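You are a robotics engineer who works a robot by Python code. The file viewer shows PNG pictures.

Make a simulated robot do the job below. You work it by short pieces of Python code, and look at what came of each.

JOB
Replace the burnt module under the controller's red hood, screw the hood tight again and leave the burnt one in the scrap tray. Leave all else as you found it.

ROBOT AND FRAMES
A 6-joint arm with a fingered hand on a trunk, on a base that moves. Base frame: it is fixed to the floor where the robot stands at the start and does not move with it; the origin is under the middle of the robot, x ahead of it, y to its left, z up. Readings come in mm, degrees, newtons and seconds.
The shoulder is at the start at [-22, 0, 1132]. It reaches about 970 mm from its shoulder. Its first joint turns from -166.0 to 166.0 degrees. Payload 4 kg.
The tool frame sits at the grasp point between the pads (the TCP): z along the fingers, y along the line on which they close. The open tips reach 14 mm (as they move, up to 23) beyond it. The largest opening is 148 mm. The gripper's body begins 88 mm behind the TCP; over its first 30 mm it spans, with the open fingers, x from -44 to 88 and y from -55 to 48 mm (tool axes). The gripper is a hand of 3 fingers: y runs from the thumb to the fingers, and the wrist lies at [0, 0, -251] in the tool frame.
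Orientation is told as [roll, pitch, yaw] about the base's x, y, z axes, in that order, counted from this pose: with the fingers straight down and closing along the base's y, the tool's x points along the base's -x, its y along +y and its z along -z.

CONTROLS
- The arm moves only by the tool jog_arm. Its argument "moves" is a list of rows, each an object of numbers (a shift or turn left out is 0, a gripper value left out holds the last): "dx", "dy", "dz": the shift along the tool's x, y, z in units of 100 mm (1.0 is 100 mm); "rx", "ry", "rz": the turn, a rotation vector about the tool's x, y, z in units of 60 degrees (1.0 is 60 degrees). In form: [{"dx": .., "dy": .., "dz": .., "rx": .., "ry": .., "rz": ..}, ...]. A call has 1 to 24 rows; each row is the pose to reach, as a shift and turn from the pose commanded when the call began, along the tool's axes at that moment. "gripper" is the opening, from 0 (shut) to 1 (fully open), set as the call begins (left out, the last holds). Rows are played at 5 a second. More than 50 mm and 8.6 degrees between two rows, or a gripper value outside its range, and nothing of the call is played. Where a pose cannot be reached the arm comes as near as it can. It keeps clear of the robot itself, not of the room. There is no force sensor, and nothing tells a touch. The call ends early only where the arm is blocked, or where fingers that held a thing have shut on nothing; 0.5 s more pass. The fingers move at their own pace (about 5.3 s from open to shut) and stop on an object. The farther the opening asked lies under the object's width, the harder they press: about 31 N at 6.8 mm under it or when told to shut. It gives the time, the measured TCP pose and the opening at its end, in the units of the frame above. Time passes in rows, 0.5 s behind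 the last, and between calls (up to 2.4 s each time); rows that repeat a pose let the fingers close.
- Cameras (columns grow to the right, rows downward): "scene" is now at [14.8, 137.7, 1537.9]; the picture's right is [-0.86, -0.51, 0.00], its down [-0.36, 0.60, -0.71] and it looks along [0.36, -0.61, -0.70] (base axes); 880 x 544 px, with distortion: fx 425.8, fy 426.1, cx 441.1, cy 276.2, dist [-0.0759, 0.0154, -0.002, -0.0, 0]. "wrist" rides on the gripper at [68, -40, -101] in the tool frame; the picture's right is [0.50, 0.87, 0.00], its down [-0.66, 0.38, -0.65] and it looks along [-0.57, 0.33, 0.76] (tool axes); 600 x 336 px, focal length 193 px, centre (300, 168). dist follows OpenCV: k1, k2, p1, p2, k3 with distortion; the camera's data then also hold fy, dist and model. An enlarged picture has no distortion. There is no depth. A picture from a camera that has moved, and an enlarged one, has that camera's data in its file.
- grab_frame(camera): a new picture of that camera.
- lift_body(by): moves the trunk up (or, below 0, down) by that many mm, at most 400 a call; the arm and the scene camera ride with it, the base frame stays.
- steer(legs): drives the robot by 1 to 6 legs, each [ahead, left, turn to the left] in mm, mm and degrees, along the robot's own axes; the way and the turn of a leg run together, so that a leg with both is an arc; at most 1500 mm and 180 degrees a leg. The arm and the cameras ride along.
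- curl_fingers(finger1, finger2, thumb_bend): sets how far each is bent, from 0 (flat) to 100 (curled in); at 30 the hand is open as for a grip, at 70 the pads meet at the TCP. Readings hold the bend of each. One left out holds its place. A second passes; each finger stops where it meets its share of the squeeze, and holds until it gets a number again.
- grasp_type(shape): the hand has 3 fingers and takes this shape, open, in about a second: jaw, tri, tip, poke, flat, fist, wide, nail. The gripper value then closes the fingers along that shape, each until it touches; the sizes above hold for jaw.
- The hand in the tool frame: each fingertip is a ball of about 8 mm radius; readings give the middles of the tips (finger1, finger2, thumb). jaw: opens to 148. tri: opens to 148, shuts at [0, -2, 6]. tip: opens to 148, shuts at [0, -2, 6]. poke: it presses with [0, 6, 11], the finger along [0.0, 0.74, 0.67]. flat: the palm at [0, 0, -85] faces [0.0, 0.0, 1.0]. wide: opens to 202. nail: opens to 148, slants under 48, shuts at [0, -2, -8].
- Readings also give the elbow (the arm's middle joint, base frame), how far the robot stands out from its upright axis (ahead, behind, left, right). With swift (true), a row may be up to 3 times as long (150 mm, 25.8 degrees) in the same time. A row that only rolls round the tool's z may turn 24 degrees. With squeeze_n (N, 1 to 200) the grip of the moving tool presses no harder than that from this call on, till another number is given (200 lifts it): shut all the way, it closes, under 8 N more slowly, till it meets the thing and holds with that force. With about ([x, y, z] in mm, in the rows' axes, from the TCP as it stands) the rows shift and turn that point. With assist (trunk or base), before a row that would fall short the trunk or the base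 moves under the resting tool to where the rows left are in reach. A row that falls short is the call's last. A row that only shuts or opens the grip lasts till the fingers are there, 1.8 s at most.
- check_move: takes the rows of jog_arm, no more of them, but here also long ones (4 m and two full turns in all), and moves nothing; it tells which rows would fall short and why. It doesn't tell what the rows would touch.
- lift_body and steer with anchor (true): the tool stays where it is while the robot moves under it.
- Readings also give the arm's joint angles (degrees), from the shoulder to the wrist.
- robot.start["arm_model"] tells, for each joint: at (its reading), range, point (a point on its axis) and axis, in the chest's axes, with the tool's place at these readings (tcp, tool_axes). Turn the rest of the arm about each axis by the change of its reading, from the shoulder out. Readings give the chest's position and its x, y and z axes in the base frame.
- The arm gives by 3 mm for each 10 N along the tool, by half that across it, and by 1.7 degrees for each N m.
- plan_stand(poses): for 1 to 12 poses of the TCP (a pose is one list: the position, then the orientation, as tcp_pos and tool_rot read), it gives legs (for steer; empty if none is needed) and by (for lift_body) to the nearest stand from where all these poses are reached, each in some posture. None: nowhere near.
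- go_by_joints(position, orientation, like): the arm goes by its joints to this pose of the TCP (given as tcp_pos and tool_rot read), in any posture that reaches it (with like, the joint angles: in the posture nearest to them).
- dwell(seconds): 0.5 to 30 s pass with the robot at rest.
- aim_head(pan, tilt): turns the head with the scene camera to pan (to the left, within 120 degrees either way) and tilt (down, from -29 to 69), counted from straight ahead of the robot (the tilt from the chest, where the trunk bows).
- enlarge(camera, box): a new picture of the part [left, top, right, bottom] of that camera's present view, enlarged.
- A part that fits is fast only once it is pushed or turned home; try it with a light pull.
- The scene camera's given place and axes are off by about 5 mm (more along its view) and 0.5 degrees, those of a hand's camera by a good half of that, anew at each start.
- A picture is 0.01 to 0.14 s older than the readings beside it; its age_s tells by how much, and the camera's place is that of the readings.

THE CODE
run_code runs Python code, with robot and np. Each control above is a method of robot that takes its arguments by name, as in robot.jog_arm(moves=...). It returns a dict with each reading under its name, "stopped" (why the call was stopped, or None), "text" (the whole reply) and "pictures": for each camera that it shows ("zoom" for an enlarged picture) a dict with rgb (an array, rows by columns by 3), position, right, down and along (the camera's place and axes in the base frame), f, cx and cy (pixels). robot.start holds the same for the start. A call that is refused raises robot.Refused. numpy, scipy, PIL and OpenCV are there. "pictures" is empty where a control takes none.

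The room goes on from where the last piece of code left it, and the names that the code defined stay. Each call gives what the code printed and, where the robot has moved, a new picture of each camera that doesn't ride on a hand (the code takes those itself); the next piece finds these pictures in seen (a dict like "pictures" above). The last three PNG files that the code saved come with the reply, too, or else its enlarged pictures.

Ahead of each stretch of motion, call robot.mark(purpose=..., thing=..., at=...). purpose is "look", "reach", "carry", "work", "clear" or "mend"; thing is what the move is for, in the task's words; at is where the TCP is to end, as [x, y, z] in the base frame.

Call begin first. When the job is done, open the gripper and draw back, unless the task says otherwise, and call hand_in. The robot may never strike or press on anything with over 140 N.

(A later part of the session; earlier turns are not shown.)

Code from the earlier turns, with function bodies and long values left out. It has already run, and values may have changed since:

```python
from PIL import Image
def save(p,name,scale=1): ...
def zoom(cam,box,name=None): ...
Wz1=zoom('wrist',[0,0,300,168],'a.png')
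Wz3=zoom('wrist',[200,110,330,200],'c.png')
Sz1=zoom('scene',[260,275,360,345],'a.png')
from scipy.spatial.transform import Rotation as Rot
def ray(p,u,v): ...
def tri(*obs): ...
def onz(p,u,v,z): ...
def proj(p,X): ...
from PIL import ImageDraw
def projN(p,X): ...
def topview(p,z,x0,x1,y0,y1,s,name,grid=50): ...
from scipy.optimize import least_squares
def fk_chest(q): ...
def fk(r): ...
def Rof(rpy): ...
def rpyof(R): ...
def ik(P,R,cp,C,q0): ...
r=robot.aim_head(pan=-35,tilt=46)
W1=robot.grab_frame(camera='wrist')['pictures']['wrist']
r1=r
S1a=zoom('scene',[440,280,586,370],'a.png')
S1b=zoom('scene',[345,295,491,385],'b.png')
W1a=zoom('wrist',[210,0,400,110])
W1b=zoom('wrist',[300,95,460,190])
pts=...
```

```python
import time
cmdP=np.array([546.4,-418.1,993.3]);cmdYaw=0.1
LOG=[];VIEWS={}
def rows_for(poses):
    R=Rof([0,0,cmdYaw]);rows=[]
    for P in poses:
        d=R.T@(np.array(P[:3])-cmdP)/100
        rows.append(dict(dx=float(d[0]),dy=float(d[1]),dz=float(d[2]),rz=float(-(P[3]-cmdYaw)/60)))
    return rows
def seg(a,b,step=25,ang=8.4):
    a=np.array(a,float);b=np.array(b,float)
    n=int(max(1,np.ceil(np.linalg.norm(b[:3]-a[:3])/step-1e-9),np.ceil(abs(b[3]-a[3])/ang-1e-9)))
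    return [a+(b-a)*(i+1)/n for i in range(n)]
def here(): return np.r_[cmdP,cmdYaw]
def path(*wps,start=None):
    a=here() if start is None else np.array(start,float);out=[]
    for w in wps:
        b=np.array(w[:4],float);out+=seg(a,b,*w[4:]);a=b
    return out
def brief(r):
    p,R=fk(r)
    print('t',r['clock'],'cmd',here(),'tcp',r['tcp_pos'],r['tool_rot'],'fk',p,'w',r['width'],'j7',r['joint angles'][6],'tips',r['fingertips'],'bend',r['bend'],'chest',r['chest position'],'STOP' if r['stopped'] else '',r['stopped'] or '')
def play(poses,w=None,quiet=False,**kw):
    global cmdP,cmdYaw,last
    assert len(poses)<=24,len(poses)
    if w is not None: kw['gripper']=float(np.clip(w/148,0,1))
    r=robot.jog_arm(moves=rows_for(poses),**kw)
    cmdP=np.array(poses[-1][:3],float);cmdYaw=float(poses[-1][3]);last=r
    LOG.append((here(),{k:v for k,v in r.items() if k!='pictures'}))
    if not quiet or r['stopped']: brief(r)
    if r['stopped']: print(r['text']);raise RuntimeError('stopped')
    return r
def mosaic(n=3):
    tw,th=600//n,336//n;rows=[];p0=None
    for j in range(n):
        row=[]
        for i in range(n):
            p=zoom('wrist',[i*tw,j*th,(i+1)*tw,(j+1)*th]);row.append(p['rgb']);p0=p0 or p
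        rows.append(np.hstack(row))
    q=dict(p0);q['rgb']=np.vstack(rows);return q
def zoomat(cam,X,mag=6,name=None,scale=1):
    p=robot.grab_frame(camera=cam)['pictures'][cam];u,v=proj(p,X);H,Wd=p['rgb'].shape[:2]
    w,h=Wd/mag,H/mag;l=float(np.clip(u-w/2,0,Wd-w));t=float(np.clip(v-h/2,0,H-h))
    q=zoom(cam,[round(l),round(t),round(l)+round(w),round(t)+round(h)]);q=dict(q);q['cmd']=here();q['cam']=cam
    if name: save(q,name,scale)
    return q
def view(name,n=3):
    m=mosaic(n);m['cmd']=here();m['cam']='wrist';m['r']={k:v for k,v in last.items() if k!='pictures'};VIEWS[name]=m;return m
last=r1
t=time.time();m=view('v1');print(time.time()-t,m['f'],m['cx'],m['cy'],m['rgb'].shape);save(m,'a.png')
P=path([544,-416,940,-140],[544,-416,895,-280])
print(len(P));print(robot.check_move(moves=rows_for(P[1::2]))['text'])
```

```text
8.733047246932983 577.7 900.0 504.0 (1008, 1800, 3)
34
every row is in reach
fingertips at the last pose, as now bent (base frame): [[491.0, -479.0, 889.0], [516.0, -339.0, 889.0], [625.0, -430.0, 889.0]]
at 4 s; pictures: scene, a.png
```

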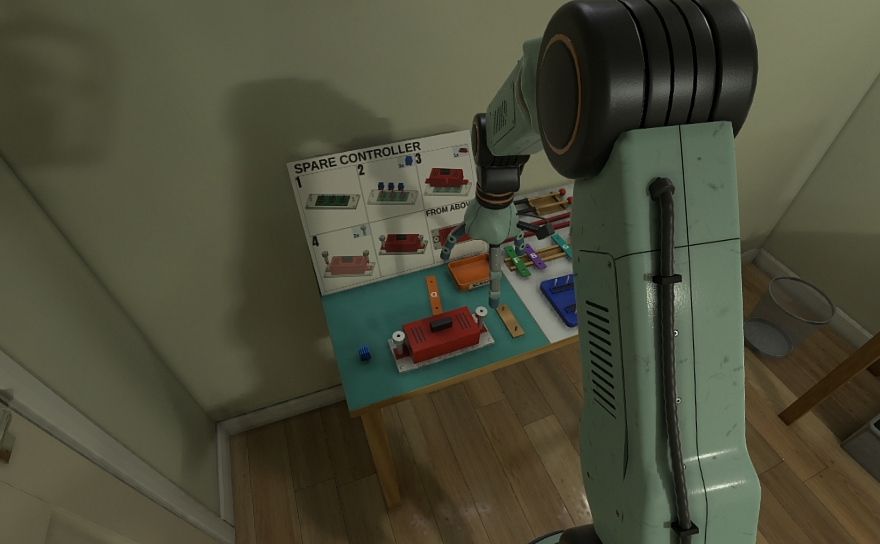

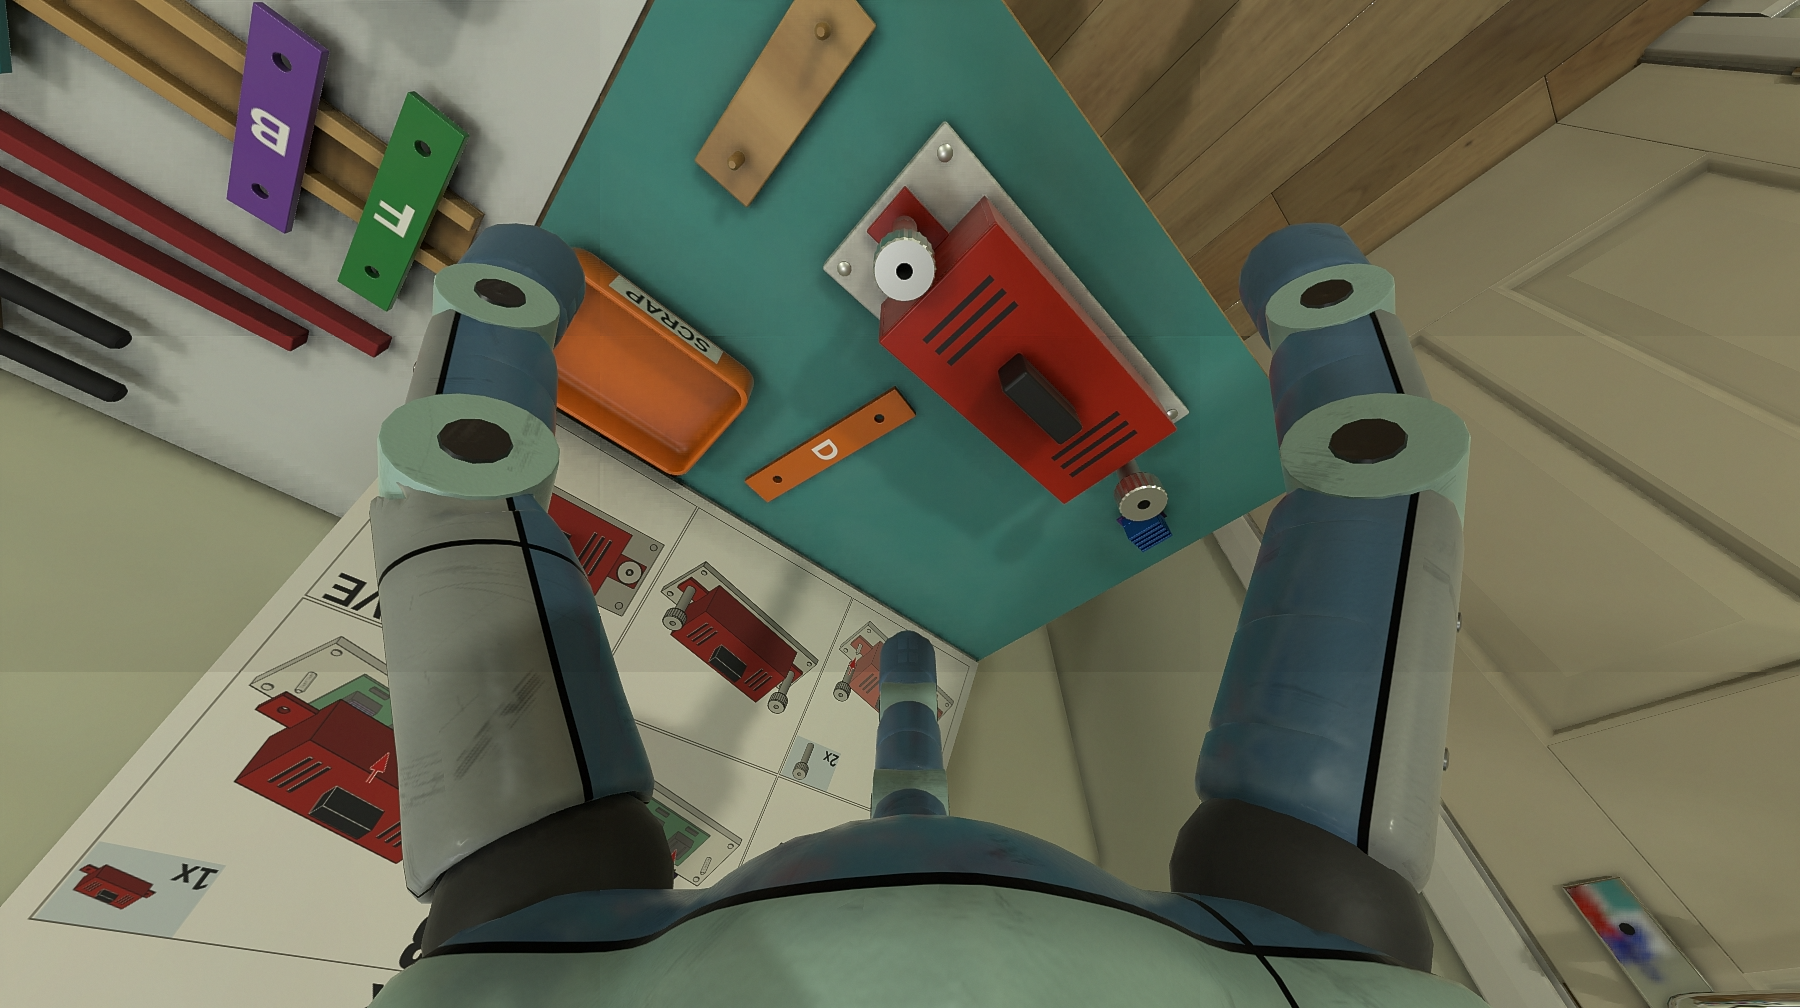

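```python
robot.mark(purpose='reach',thing='right thumb nut of the red hood',at=[544,-416,868])
r=play(path([544,-416,935,-140]),w=42)
m=view('v2');save(m,'a.png')
r=play(path([544,-416,897,-280]))
m=view('v3');save(m,'b.png')
S3=zoomat('scene',[544,-416,860],6,'c.png')
```

```text
t 7.7 cmd [ 544. -416.  935. -140.] tcp [543.7, -416.6, 935.1] [0.1, -0.1, -140.1] fk [ 544.1 -416.   935. ] w 41.6 j7 21.4 tips [[24.4, 14.8, 6.0], [-24.8, 15.3, 6.7], [0.1, -28.6, 6.0]] bend [59.0, 59.0, 59.0] chest [47.5, -194.8, 1135.6]  
t 11.5 cmd [ 544. -416.  897. -280.] tcp [543.7, -417.3, 897.2] [0.1, -0.2, 80.0] fk [ 543.6 -416.2  896.3] w 41.6 j7 160.0 tips [[24.4, 14.8, 6.0], [-24.8, 15.3, 6.7], [0.1, -28.6, 6.0]] bend [59.0, 59.0, 59.0] chest [47.5, -194.8, 1135.6]
at 11 s; pictures: scene, a.png, b.png, c.png
```

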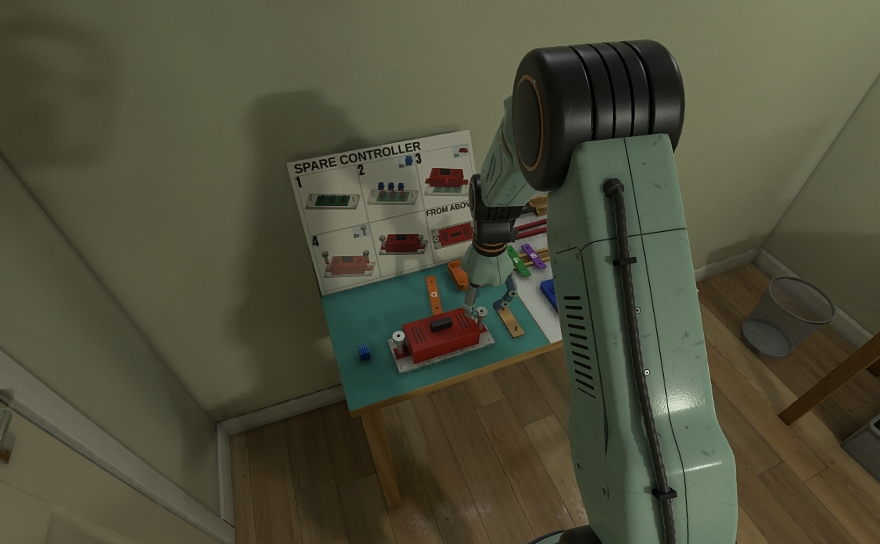

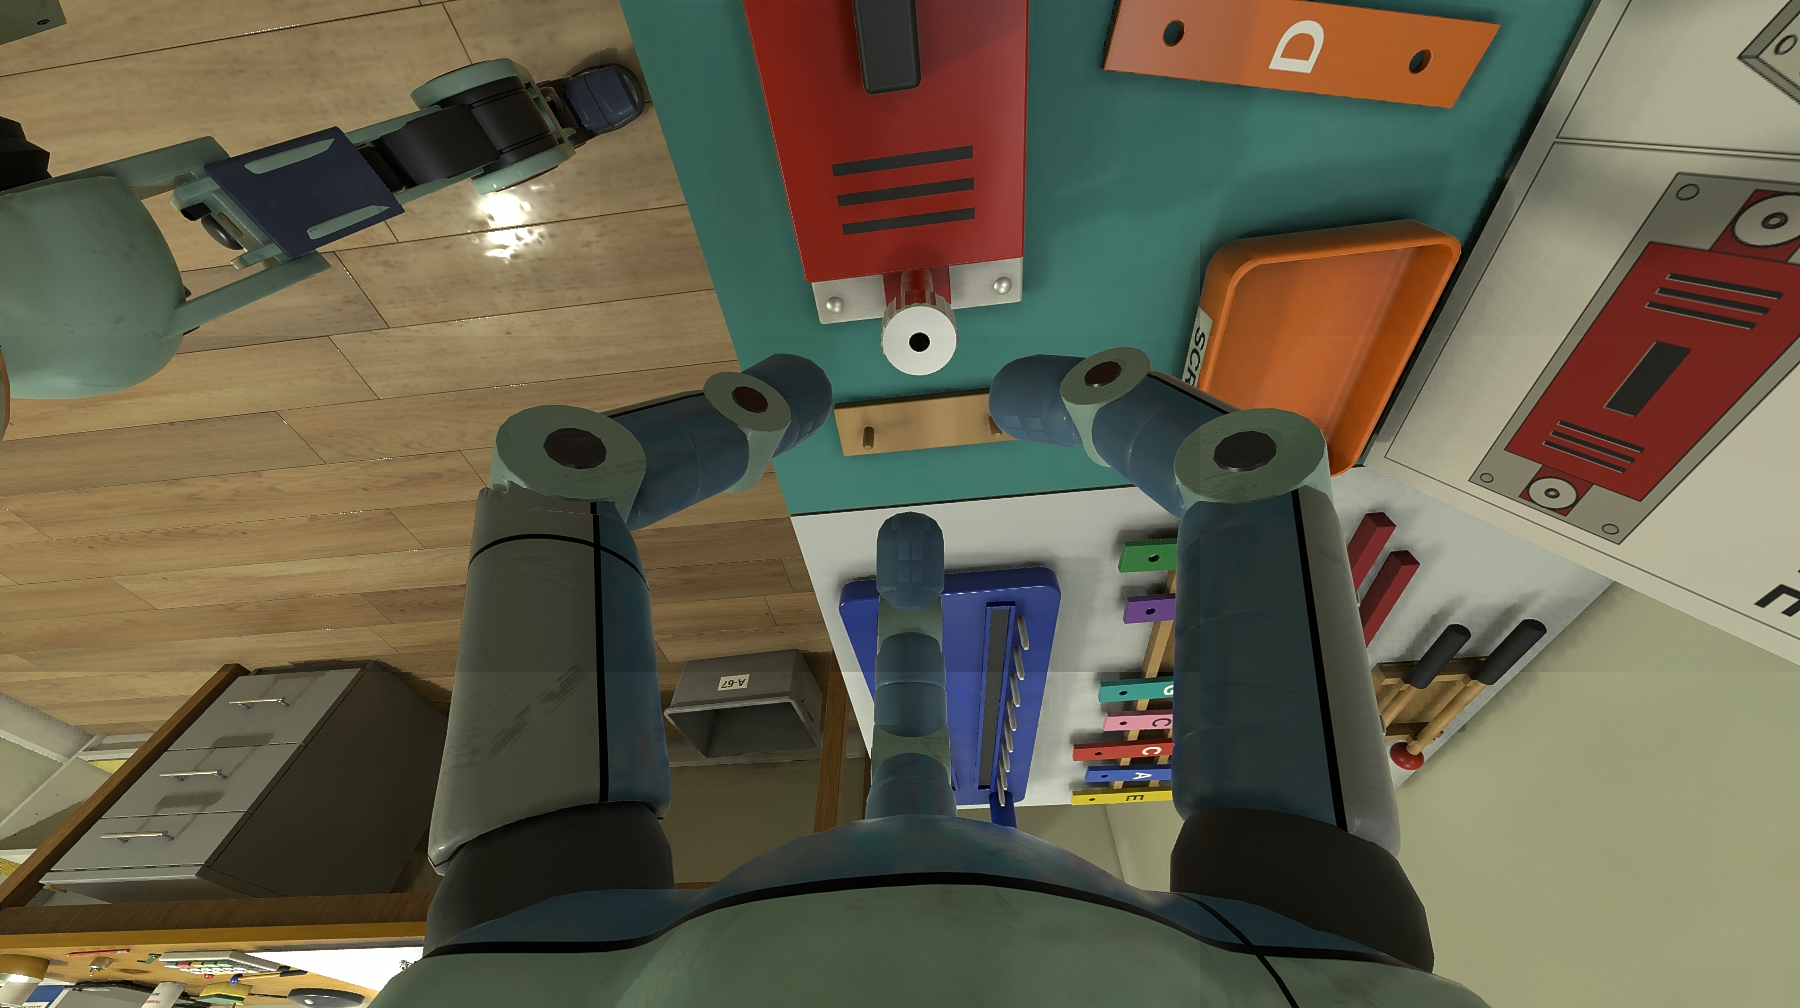

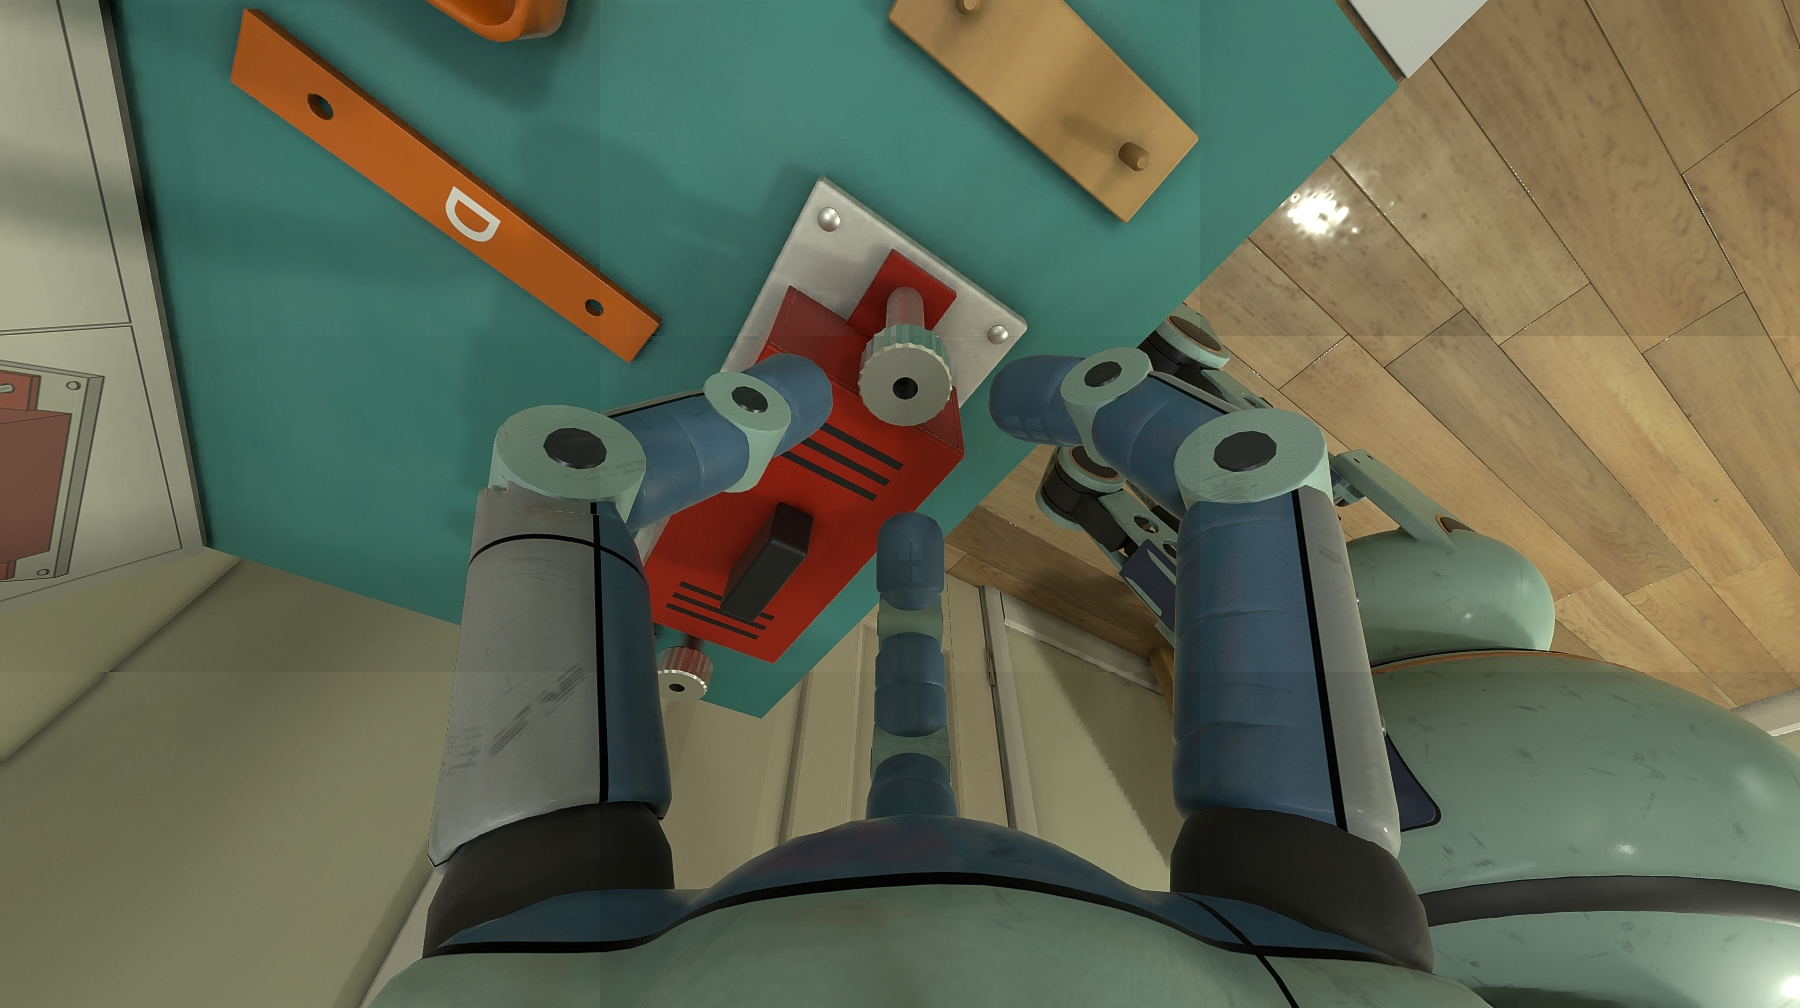

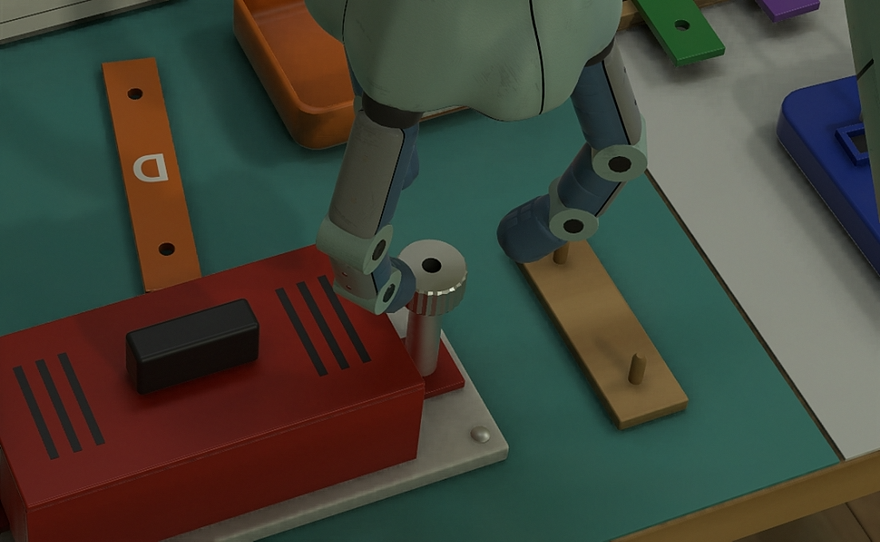

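```python
from scipy import ndimage as ndi
def blob(p,u,v,rad=25,ch=0,frac=.5):
    im=p['rgb'][...,ch].astype(float);H,W_=im.shape
    x0,y0=max(0,int(u-rad)),max(0,int(v-rad));sub=im[y0:int(v+rad)+1,x0:int(u+rad)+1]
    c=np.median(im[int(v)-1:int(v)+2,int(u)-1:int(u)+2])
    th=c+25
    for it in range(2):
        L,n=ndi.label(sub<th);M=ndi.binary_fill_holes(L==L[int(v)-y0,int(u)-x0])
        ring=ndi.binary_dilation(M,iterations=4)&~ndi.binary_dilation(M,iterations=2)
        th=c+frac*(np.median(sub[ring])-c)
    yy,xx=np.nonzero(M)
    return xx.mean()+x0+.5,yy.mean()+y0+.5,len(xx)
# nominal mount from the given camera data
def mount_of(m):
    R=Rof([0,0,m['cmd'][3]]);return R.T@(m['position']-m['cmd'][:3]),R.T@np.c_[m['right'],m['down'],m['along']]
for k in VIEWS: 
    a,b=mount_of(VIEWS[k]);print(k,a,Rot.from_matrix(b).as_euler('xyz',degrees=True))
MT0=np.mean([mount_of(VIEWS[k])[0] for k in VIEWS],0);MR0=Rot.from_matrix([mount_of(VIEWS[k])[1] for k in VIEWS]).mean().as_matrix()
OBS=[]
def add(vn,name,u,v,sig=1.0,rad=None,p=None):
    p=p if p is not None else VIEWS[vn]
    if rad:
        u2,v2,n=blob(p,u,v,rad)
        if np.hypot(u2-u,v2-v)>4: print('far',vn,name,u2-u,v2-v,n)
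        else: u,v=u2,v2
    OBS.append((vn,name,(u-p['cx'])/p['f'],(v-p['cy'])/p['f'],sig/p['f']))
for vn,name,u,v,rad in [('v1','nutB',904,271,20),('v1','nutA',1143,505,14),('v1','D1',879,418,12),('v1','D2',777,479,10),('v1','vB1',958,308,50),('v1','vB2',970,321,50),('v1','vB3',982,333,50),('v1','vA3',1086,436,50),('v1','vA2',1094,444,50),('v1','vA1',1103,453,50),
 ('v2','nutB',919,342,20),('v2','D1',1173,32,22),('v2','D2',1420,61,22),('v2','vB1',908,221,90),('v2','vB2',906,192,90),('v2','vB3',903,161,90),
 ('v3','nutB',905,388,24),('v3','nutA',677,688,14),('v3','D1',594,307,18),('v3','D2',320,106,24)]: add(vn,name,u,v,.6,rad)
for vn,name,u,v in [('v1','riv-+',944.5,152),('v1','riv--',843.5,268),('v1','peg1',735,164),('v1','peg2',821,31),('v1','hood-+',996,224),('v1','hood--',880,342),('v1','woodFR',695,159),('v1','woodFL',749,208),('v1','woodNL',876,24),('v1','hood++',1177,429),
 ('v2','riv-+',834,305),('v2','riv--',1002,285.5),('v2','hood-+',806,283),('v2','hood--',1024,256),('v2','peg2',867,445),('v2','woodNL',834,405),('v2','woodNR',844,457),
 ('v3','riv--',828,219),('v3','riv-+',998,334),('v3','peg2',1141,163),('v3','peg1',969,3),('v3','hood-+',964,457),('v3','woodNL',1127,223),('v3','woodNR',1199,139),('v3','woodFL',888,17),('v3','hood++',774,663)]: add(vn,name,u,v,1.5)
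for name,u,v,rad in [('nutB',431,265,20),('D1',167,249,16),('D2',135,94,16)]: add('S',name,u,v,.6,rad,p=S3)
for name,u,v,rad in [('nutA',325,243,20),('vA1',420,244,60),('vA2',444,236,60),('vA3',467,229,60),('vB3',689,162,60),('vB2',711,155,60),('vB1',732,149,60)]: add('S',name,u,v,.6,rad,p=S1b)
for name,u,v in [('riv-+',296,353),('hood-+',240,300),('hood--',159,155),('peg1',380,154),('peg2',457,274),('woodFR',390,141),('woodNR',505,319),('woodNL',438,340)]: add('S',name,u,v,1.5,p=S1a)
add('S','hood++',413,334,1.5,p=S1b)
SP0=np.array(S3['position']);SR0=Rot.from_matrix(np.c_[S3['right'],S3['down'],S3['along']]).as_matrix()
print(SP0,S1a['position'])
def rv(a): return Rot.from_rotvec(np.radians(a)).as_matrix()
def prior_pose(m):
    r=m['r'];p,R=fk(r);Rc=Rof([0,0,m['cmd'][3]])
    return .5*m['cmd'][:3]+.35*np.array(r['tcp_pos'])+.15*p, Rot.from_matrix([Rc,Rof(r['tool_rot']),R]).mean([.6,.25,.15]).as_matrix()
PT={}
def bundle(verbose=True,sp=.3,sa=.06):
    global MT,MR,SP,SR,POSE
    vns=sorted({o[0] for o in OBS}-{'S'});names=sorted({o[1] for o in OBS})
    pri={v:prior_pose(VIEWS[v]) for v in vns}
    def cams(x):
        mt,mr=MT0+x[:3],MR0@rv(x[3:6]);c={'S':(SP0+x[6:9],SR0@rv(x[9:12]))};ps={}
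        for i,v in enumerate(vns):
            d=x[12+6*i:18+6*i];P=pri[v][0]+d[:3];R=rv(d[3:])@pri[v][1];c[v]=(P+R@mt,R@mr);ps[v]=(P,R)
        return c,ps
    n0=12+6*len(vns);x0=np.zeros(n0+3*len(names));c,_=cams(x0)
    for j,nm in enumerate(names):
        A=1e-6*np.eye(3);b=1e-6*np.array([570,-330,820.])
        for o in OBS:
            if o[1]==nm:
                d=c[o[0]][1]@[o[2],o[3],1];d/=np.linalg.norm(d);M=np.eye(3)-np.outer(d,d);A+=M;b+=M@c[o[0]][0]
        x0[n0+3*j:n0+3*j+3]=np.linalg.solve(A,b)
    sig=np.r_[[3]*3,[.4]*3,[6]*3,[.6]*3,([sp]*3+[sa]*3)*len(vns)];ix={nm:n0+3*j for j,nm in enumerate(names)}
    def f(x):
        c,_=cams(x);out=[]
        for vn,nm,a,b,s in OBS:
            d=c[vn][1].T@(x[ix[nm]:ix[nm]+3]-c[vn][0]);out+=[(d[0]/d[2]-a)/s,(d[1]/d[2]-b)/s]
        return np.r_[out,x[:n0]/sig]
    s=least_squares(f,x0,loss='soft_l1',f_scale=2);x=s.x;c,POSE=cams(x)
    cov=np.sqrt(np.diag(np.linalg.inv(s.jac.T@s.jac+1e-9*np.eye(len(x)))))
    MT,MR=MT0+x[:3],MR0@rv(x[3:6]);SP,SR=c['S']
    for nm in names: PT[nm]=x[ix[nm]:ix[nm]+3]
    with np.printoptions(precision=2):
        print('mount',x[:6],cov[:6],'scene',x[6:12],'rms',np.sqrt(np.mean(s.fun**2)))
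        if verbose:
            for i,v in enumerate(vns): print(v,POSE[v][0]-VIEWS[v]['cmd'][:3],rpyof(POSE[v][1]))
            for nm in names: print(nm,PT[nm],cov[ix[nm]:ix[nm]+3])
        for i,o in enumerate(OBS):
            if np.abs(s.fun[2*i:2*i+2]).max()>2.5: print('res',o[:2],s.fun[2*i:2*i+2])
bundle()
```

```text
v1 [  70.6  -39.5 -102. ] [-40.9   0.   60. ]
v2 [  66.7  -40.  -100.3] [-41.    0.1  60.3]
v3 [  70.2  -39.7 -100.8] [-41.   -0.1  59.9]
[ 139.5  -32.1 1535.9] [ 139.5  -32.1 1535.9]
mount [-0.46 -2.48  0.4  -0.11 -0.23  0.08] [0.59 0.62 2.77 0.11 0.21 0.23] scene [ 0.1  -1.38  1.57  0.05  0.06 -0.4 ] rms 0.5022781472315709
v1 [ 0.03 -0.08 -0.13] [-0.01  0.02  0.09]
v2 [-0.15 -0.27  0.18] [   0.06   -0.05 -140.05]
v3 [-0.02 -0.52 -0.11] [ 0.01 -0.1  80.04]
D1 [ 648.16 -377.53  798.3 ] [0.64 0.63 3.26]
D2 [ 723.17 -413.    797.69] [1.02 0.98 3.3 ]
hood++ [ 551.04 -257.15  847.11] [0.97 0.98 3.15]
hood-+ [ 516.92 -394.12  847.48] [0.39 0.4  3.12]
hood-- [ 584.57 -410.58  846.16] [0.51 0.52 3.24]
nutA [ 588.88 -247.3   861.62] [0.97 0.97 3.08]
nutB [ 546.45 -419.24  862.55] [0.22 0.23 3.06]
peg1 [ 558.43 -496.25  814.55] [0.56 0.54 3.34]
peg2 [ 500.   -482.    814.87] [0.55 0.52 3.24]
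riv-+ [ 511.31 -419.06  803.59] [0.41 0.41 3.26]
riv-- [ 577.73 -435.24  803.02] [0.44 0.45 3.37]
vA1 [ 580.77 -278.53  846.79] [0.83 0.79 3.15]
vA2 [ 578.85 -286.37  846.76] [0.79 0.75 3.15]
vA3 [ 576.93 -294.22  846.75] [0.75 0.71 3.15]
vB1 [ 553.84 -388.11  846.89] [0.3  0.3  3.12]
vB2 [ 555.77 -380.29  846.88] [0.32 0.32 3.12]
vB3 [ 557.69 -372.44  847.06] [0.34 0.34 3.12]
woodFL [ 576.12 -486.81  800.27] [0.62 0.55 4.38]
woodFR [ 569.98 -513.7   799.13] [1.14 1.01 3.79]
woodNL [ 488.71 -465.55  800.55] [0.53 0.52 3.29]
woodNR [ 482.14 -492.05  800.95] [0.68 0.64 3.3 ]
res ('v2', 'woodNL') [-0.5   2.85]
at 11 s; pictures: none, as the robot has not moved
```

```python
def cal(p,pose=None):
    q=dict(p)
    if p.get('cam')=='scene' : P,R=SP+(np.array(p['position'])-SP0),SR
    else:
        if pose is None: pose=(p['cmd'][:3],Rof([0,0,p['cmd'][3]]))
        P,R=pose[0]+pose[1]@MT,pose[1]@MR
    q['position']=P;q['right'],q['down'],q['along']=R.T;return q
TOOL=(np.zeros(3),np.eye(3))
def overlay(p,polys,name,scale=2,crop=None):
    im=Image.fromarray(p['rgb']);x0=y0=0
    if crop: im=im.crop(crop);x0,y0=crop[:2]
    im=im.resize((int(im.width*scale),int(im.height*scale)),Image.BICUBIC);d=ImageDraw.Draw(im)
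    for pl in polys:
        pl=np.atleast_2d(np.array(pl,float));u,v=projN(p,pl);xy=[((a-x0)*scale,(b-y0)*scale) for a,b in zip(u,v)]
        if len(xy)==1:
            a,b=xy[0];d.line([a-5,b,a+5,b],fill=(255,255,0));d.line([a,b-5,a,b+5],fill=(255,255,0))
        else: d.line(xy,fill=(255,255,0))
    im.save(name)
def circ(c,r,n=(0,0,1)):
    n=np.array(n,float);n/=np.linalg.norm(n);a=np.cross(n,[1,.1,0]);a/=np.linalg.norm(a);b=np.cross(n,a);t=np.linspace(0,2*np.pi,49)[:,None]
    return np.array(c)+r*(np.cos(t)*a+np.sin(t)*b)
def tips(w): return [np.array([(w/2+8)*np.cos(a),(w/2+8)*np.sin(a),6]) for a in np.radians([30,150,270])]
q=cal(VIEWS['v3'],TOOL)
overlay(q,[circ(t,8,t-MT) for t in tips(41.6)]+tips(41.6)+[[[0,0,0],[0,0,100]]],'a.png',2,(650,250,1200,650))
S3['cam']='scene';q=cal(S3);P,R=POSE['v3']
overlay(q,[circ(P+R@t,8,P+R@t-SP) for t in tips(41.6)],'b.png',3,(300,150,680,420))
print(MT)
```

```text
[  68.7  -42.2 -100.6]
at 11 s; pictures: a.png, b.png
```

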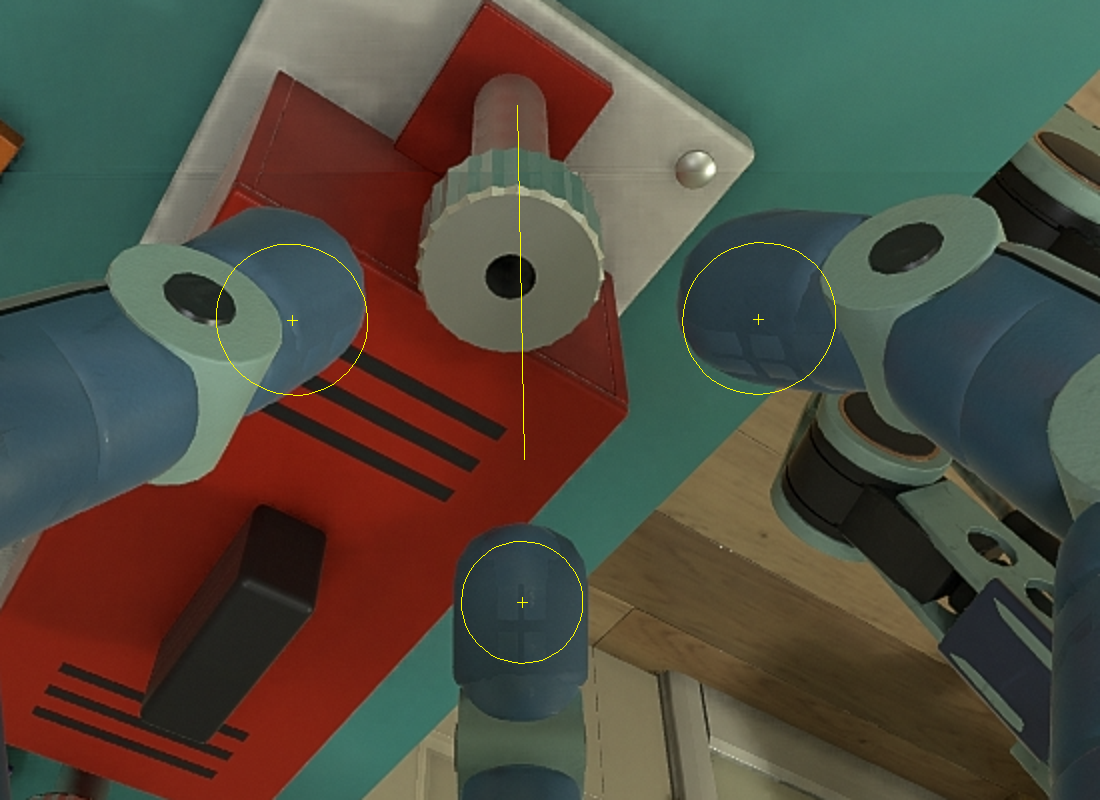

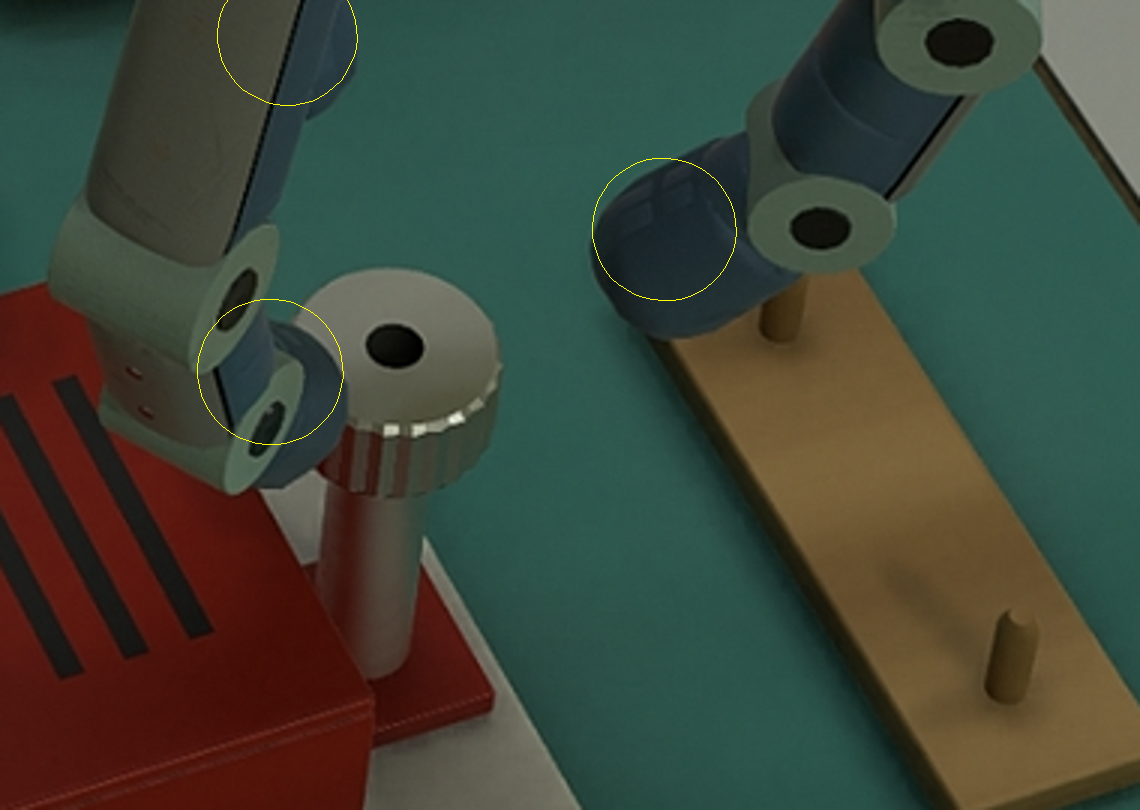

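```python
NB=np.array([546.5,-419.0]);NA=np.array([588.9,-247.3])
r=play(path([*NB,882,-286,15],[*NB,866.5,-286,8]))
r=play([here()],w=0)
g1=zoomat('wrist',[*NB,858],3,'a.png',2)
s=zoomat('scene',[*NB,850],6,'b.png')
q=cal(g1);u,v=proj(q,PT['nutB']);b=blob(q,u,v,30);print(u,v,b,onz(q,b[0],b[1],862.5))
```

```text
t 12.7 cmd [ 546.5 -419.   866.5 -286. ] tcp [547.2, -418.7, 866.2] [0.2, -0.4, 74.1] fk [ 546.2 -419.1  865.8] w 41.7 j7 165.6 tips [[24.4, 14.8, 6.0], [-24.2, 14.6, 6.6], [0.1, -28.6, 6.0]] bend [59.0, 59.0, 59.0] chest [47.4, -194.7, 1135.6]  
t 14.4 cmd [ 546.5 -419.   866.5 -286. ] tcp [546.7, -419.9, 865.1] [0.1, -0.4, 74.1] fk [ 547.3 -419.7  865.5] w 20.0 j7 165.7 tips [[15.1, 10.0, 5.0], [-15.6, 9.3, 4.2], [0.0, -16.5, 4.6]] bend [65.0, 66.0, 65.0] chest [47.9, -195.0, 1135.6]  
312.69300763725556 177.2750077380565 (np.float64(314.0407969639469), np.float64(182.331119544592), 527) [ 545.8 -417.9  862.5]
at 14 s; pictures: scene, a.png, b.png
```

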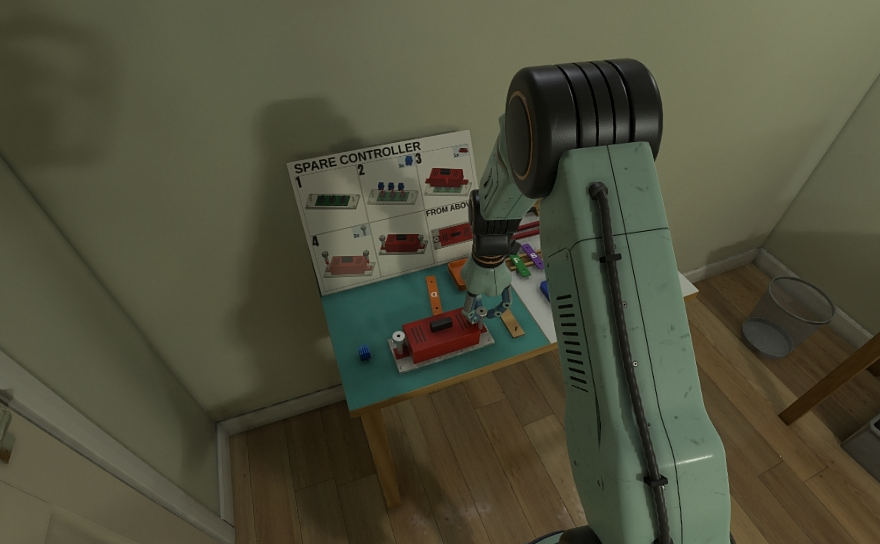

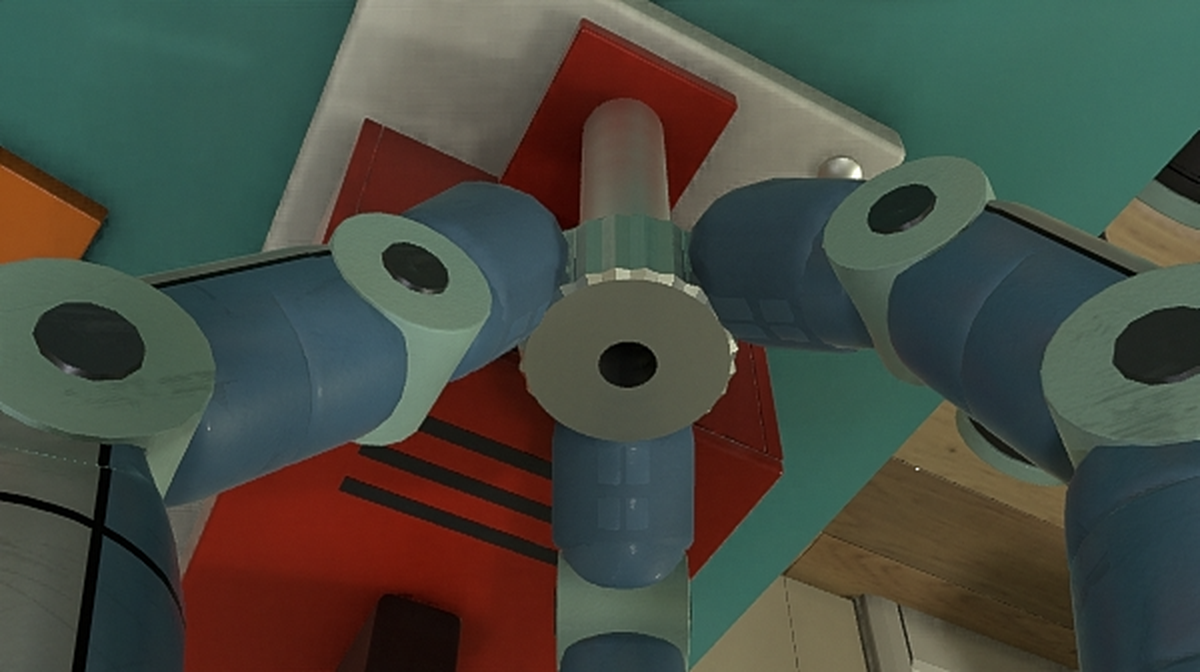

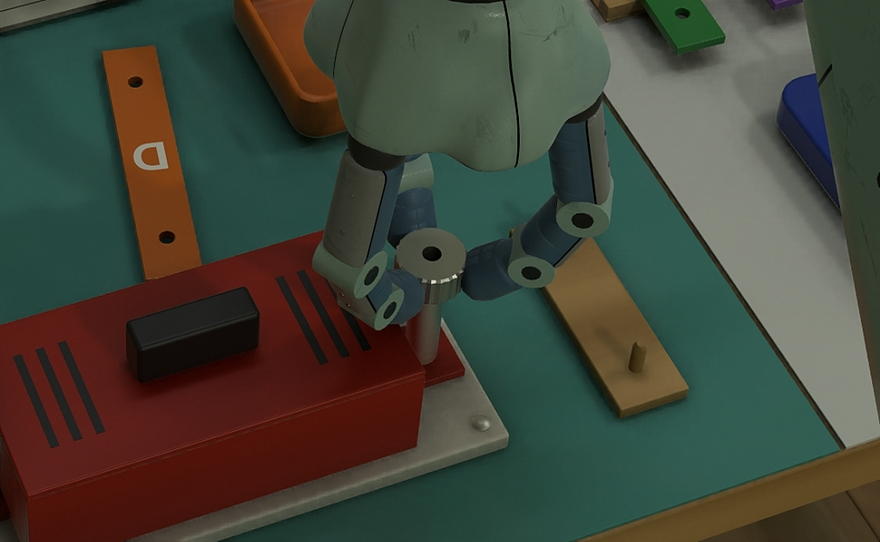

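```python
robot.mark(purpose='work',thing='unscrew the right thumb nut',at=[546.5,-419,868])
r=play(path([*NB,866.5,-266,10,7]))
g2=zoomat('wrist',[*NB,858],3,'a.png',2)
s=zoomat('scene',[567,-335,840],5,'b.png')
```

```text
t 15.4 cmd [ 546.5 -419.   866.5 -266. ] tcp [546.6, -419.5, 865.1] [-0.2, 0.1, 93.7] fk [ 547.  -419.1  865.1] w 20.1 j7 146.6 tips [[15.1, 10.0, 5.0], [-15.6, 9.3, 4.2], [0.0, -16.5, 4.6]] bend [66.0, 66.0, 65.0] chest [47.9, -195.0, 1135.6]
at 15 s; pictures: scene, a.png, b.png
```

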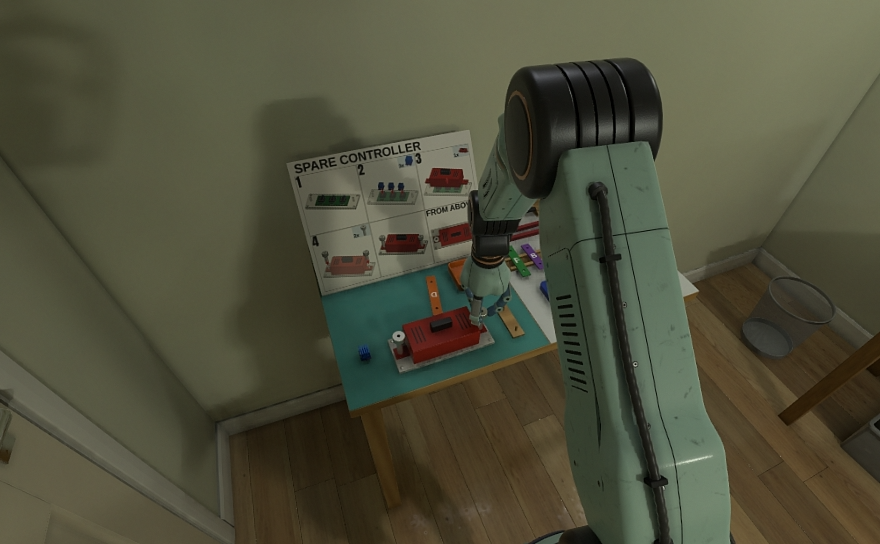

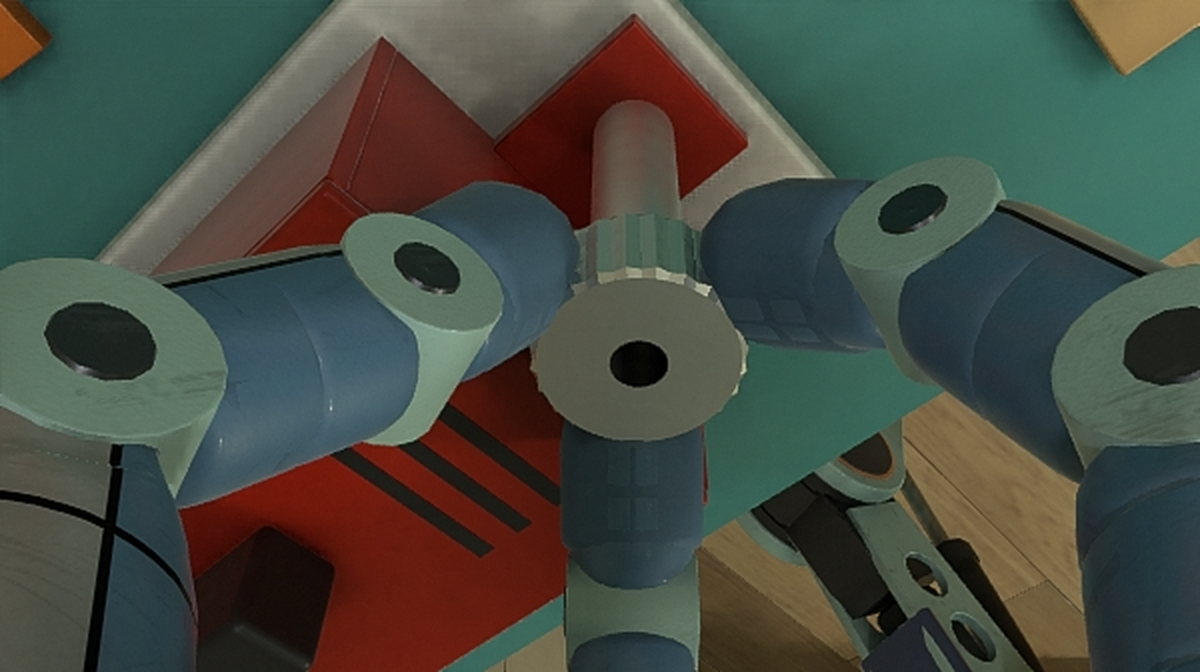

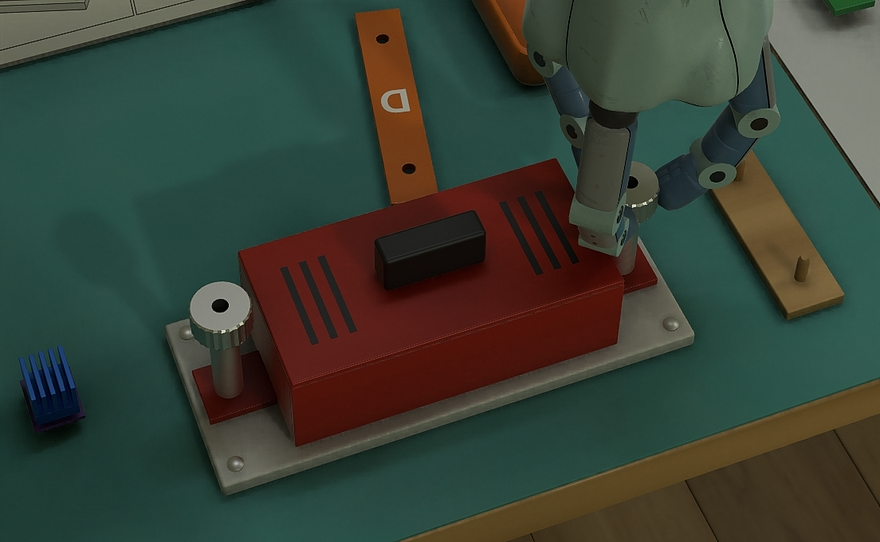

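```python
def wz(name=None,box=(204,96,404,208),scale=2):
    q=dict(zoom('wrist',list(box)));q['cmd']=here();q['cam']='wrist';q['r']={k:v for k,v in last.items() if k!='pictures'}
    if name: save(q,name,scale)
    return q
try:
    r=play(path([*NB,868,46,10,18]))
except robot.Refused as e:
    print('refused',e); r=play(path([*NB,866.5,40,10,18],[*NB,868,46]))
g3=wz('a.png');print(blob(g3,316,180,30))
s=zoomat('scene',[567,-335,840],5,'b.png')
m=view('v4');save(m,'c.png')
```

```text
t 19.5 cmd [ 546.5 -419.   868.    46. ] tcp [547.9, -419.6, 867.0] [-0.2, 0.0, 46.0] fk [ 547.  -419.4  866.3] w 20.4 j7 -165.6 tips [[15.1, 10.0, 5.0], [-15.6, 9.3, 4.2], [0.0, -16.5, 4.6]] bend [66.0, 66.0, 65.0] chest [48.1, -195.1, 1135.6]  
numpy/_core/fromnumeric.py:3860: RuntimeWarning: Mean of empty slice.
  return _methods._mean(a, axis=axis, dtype=dtype,
numpy/_core/_methods.py:144: RuntimeWarning: invalid value encountered in scalar divide
  ret = ret.dtype.type(ret / rcount)
(np.float64(316.5), np.float64(180.5), 3721)
at 19 s; pictures: scene, a.png, b.png, c.png
```

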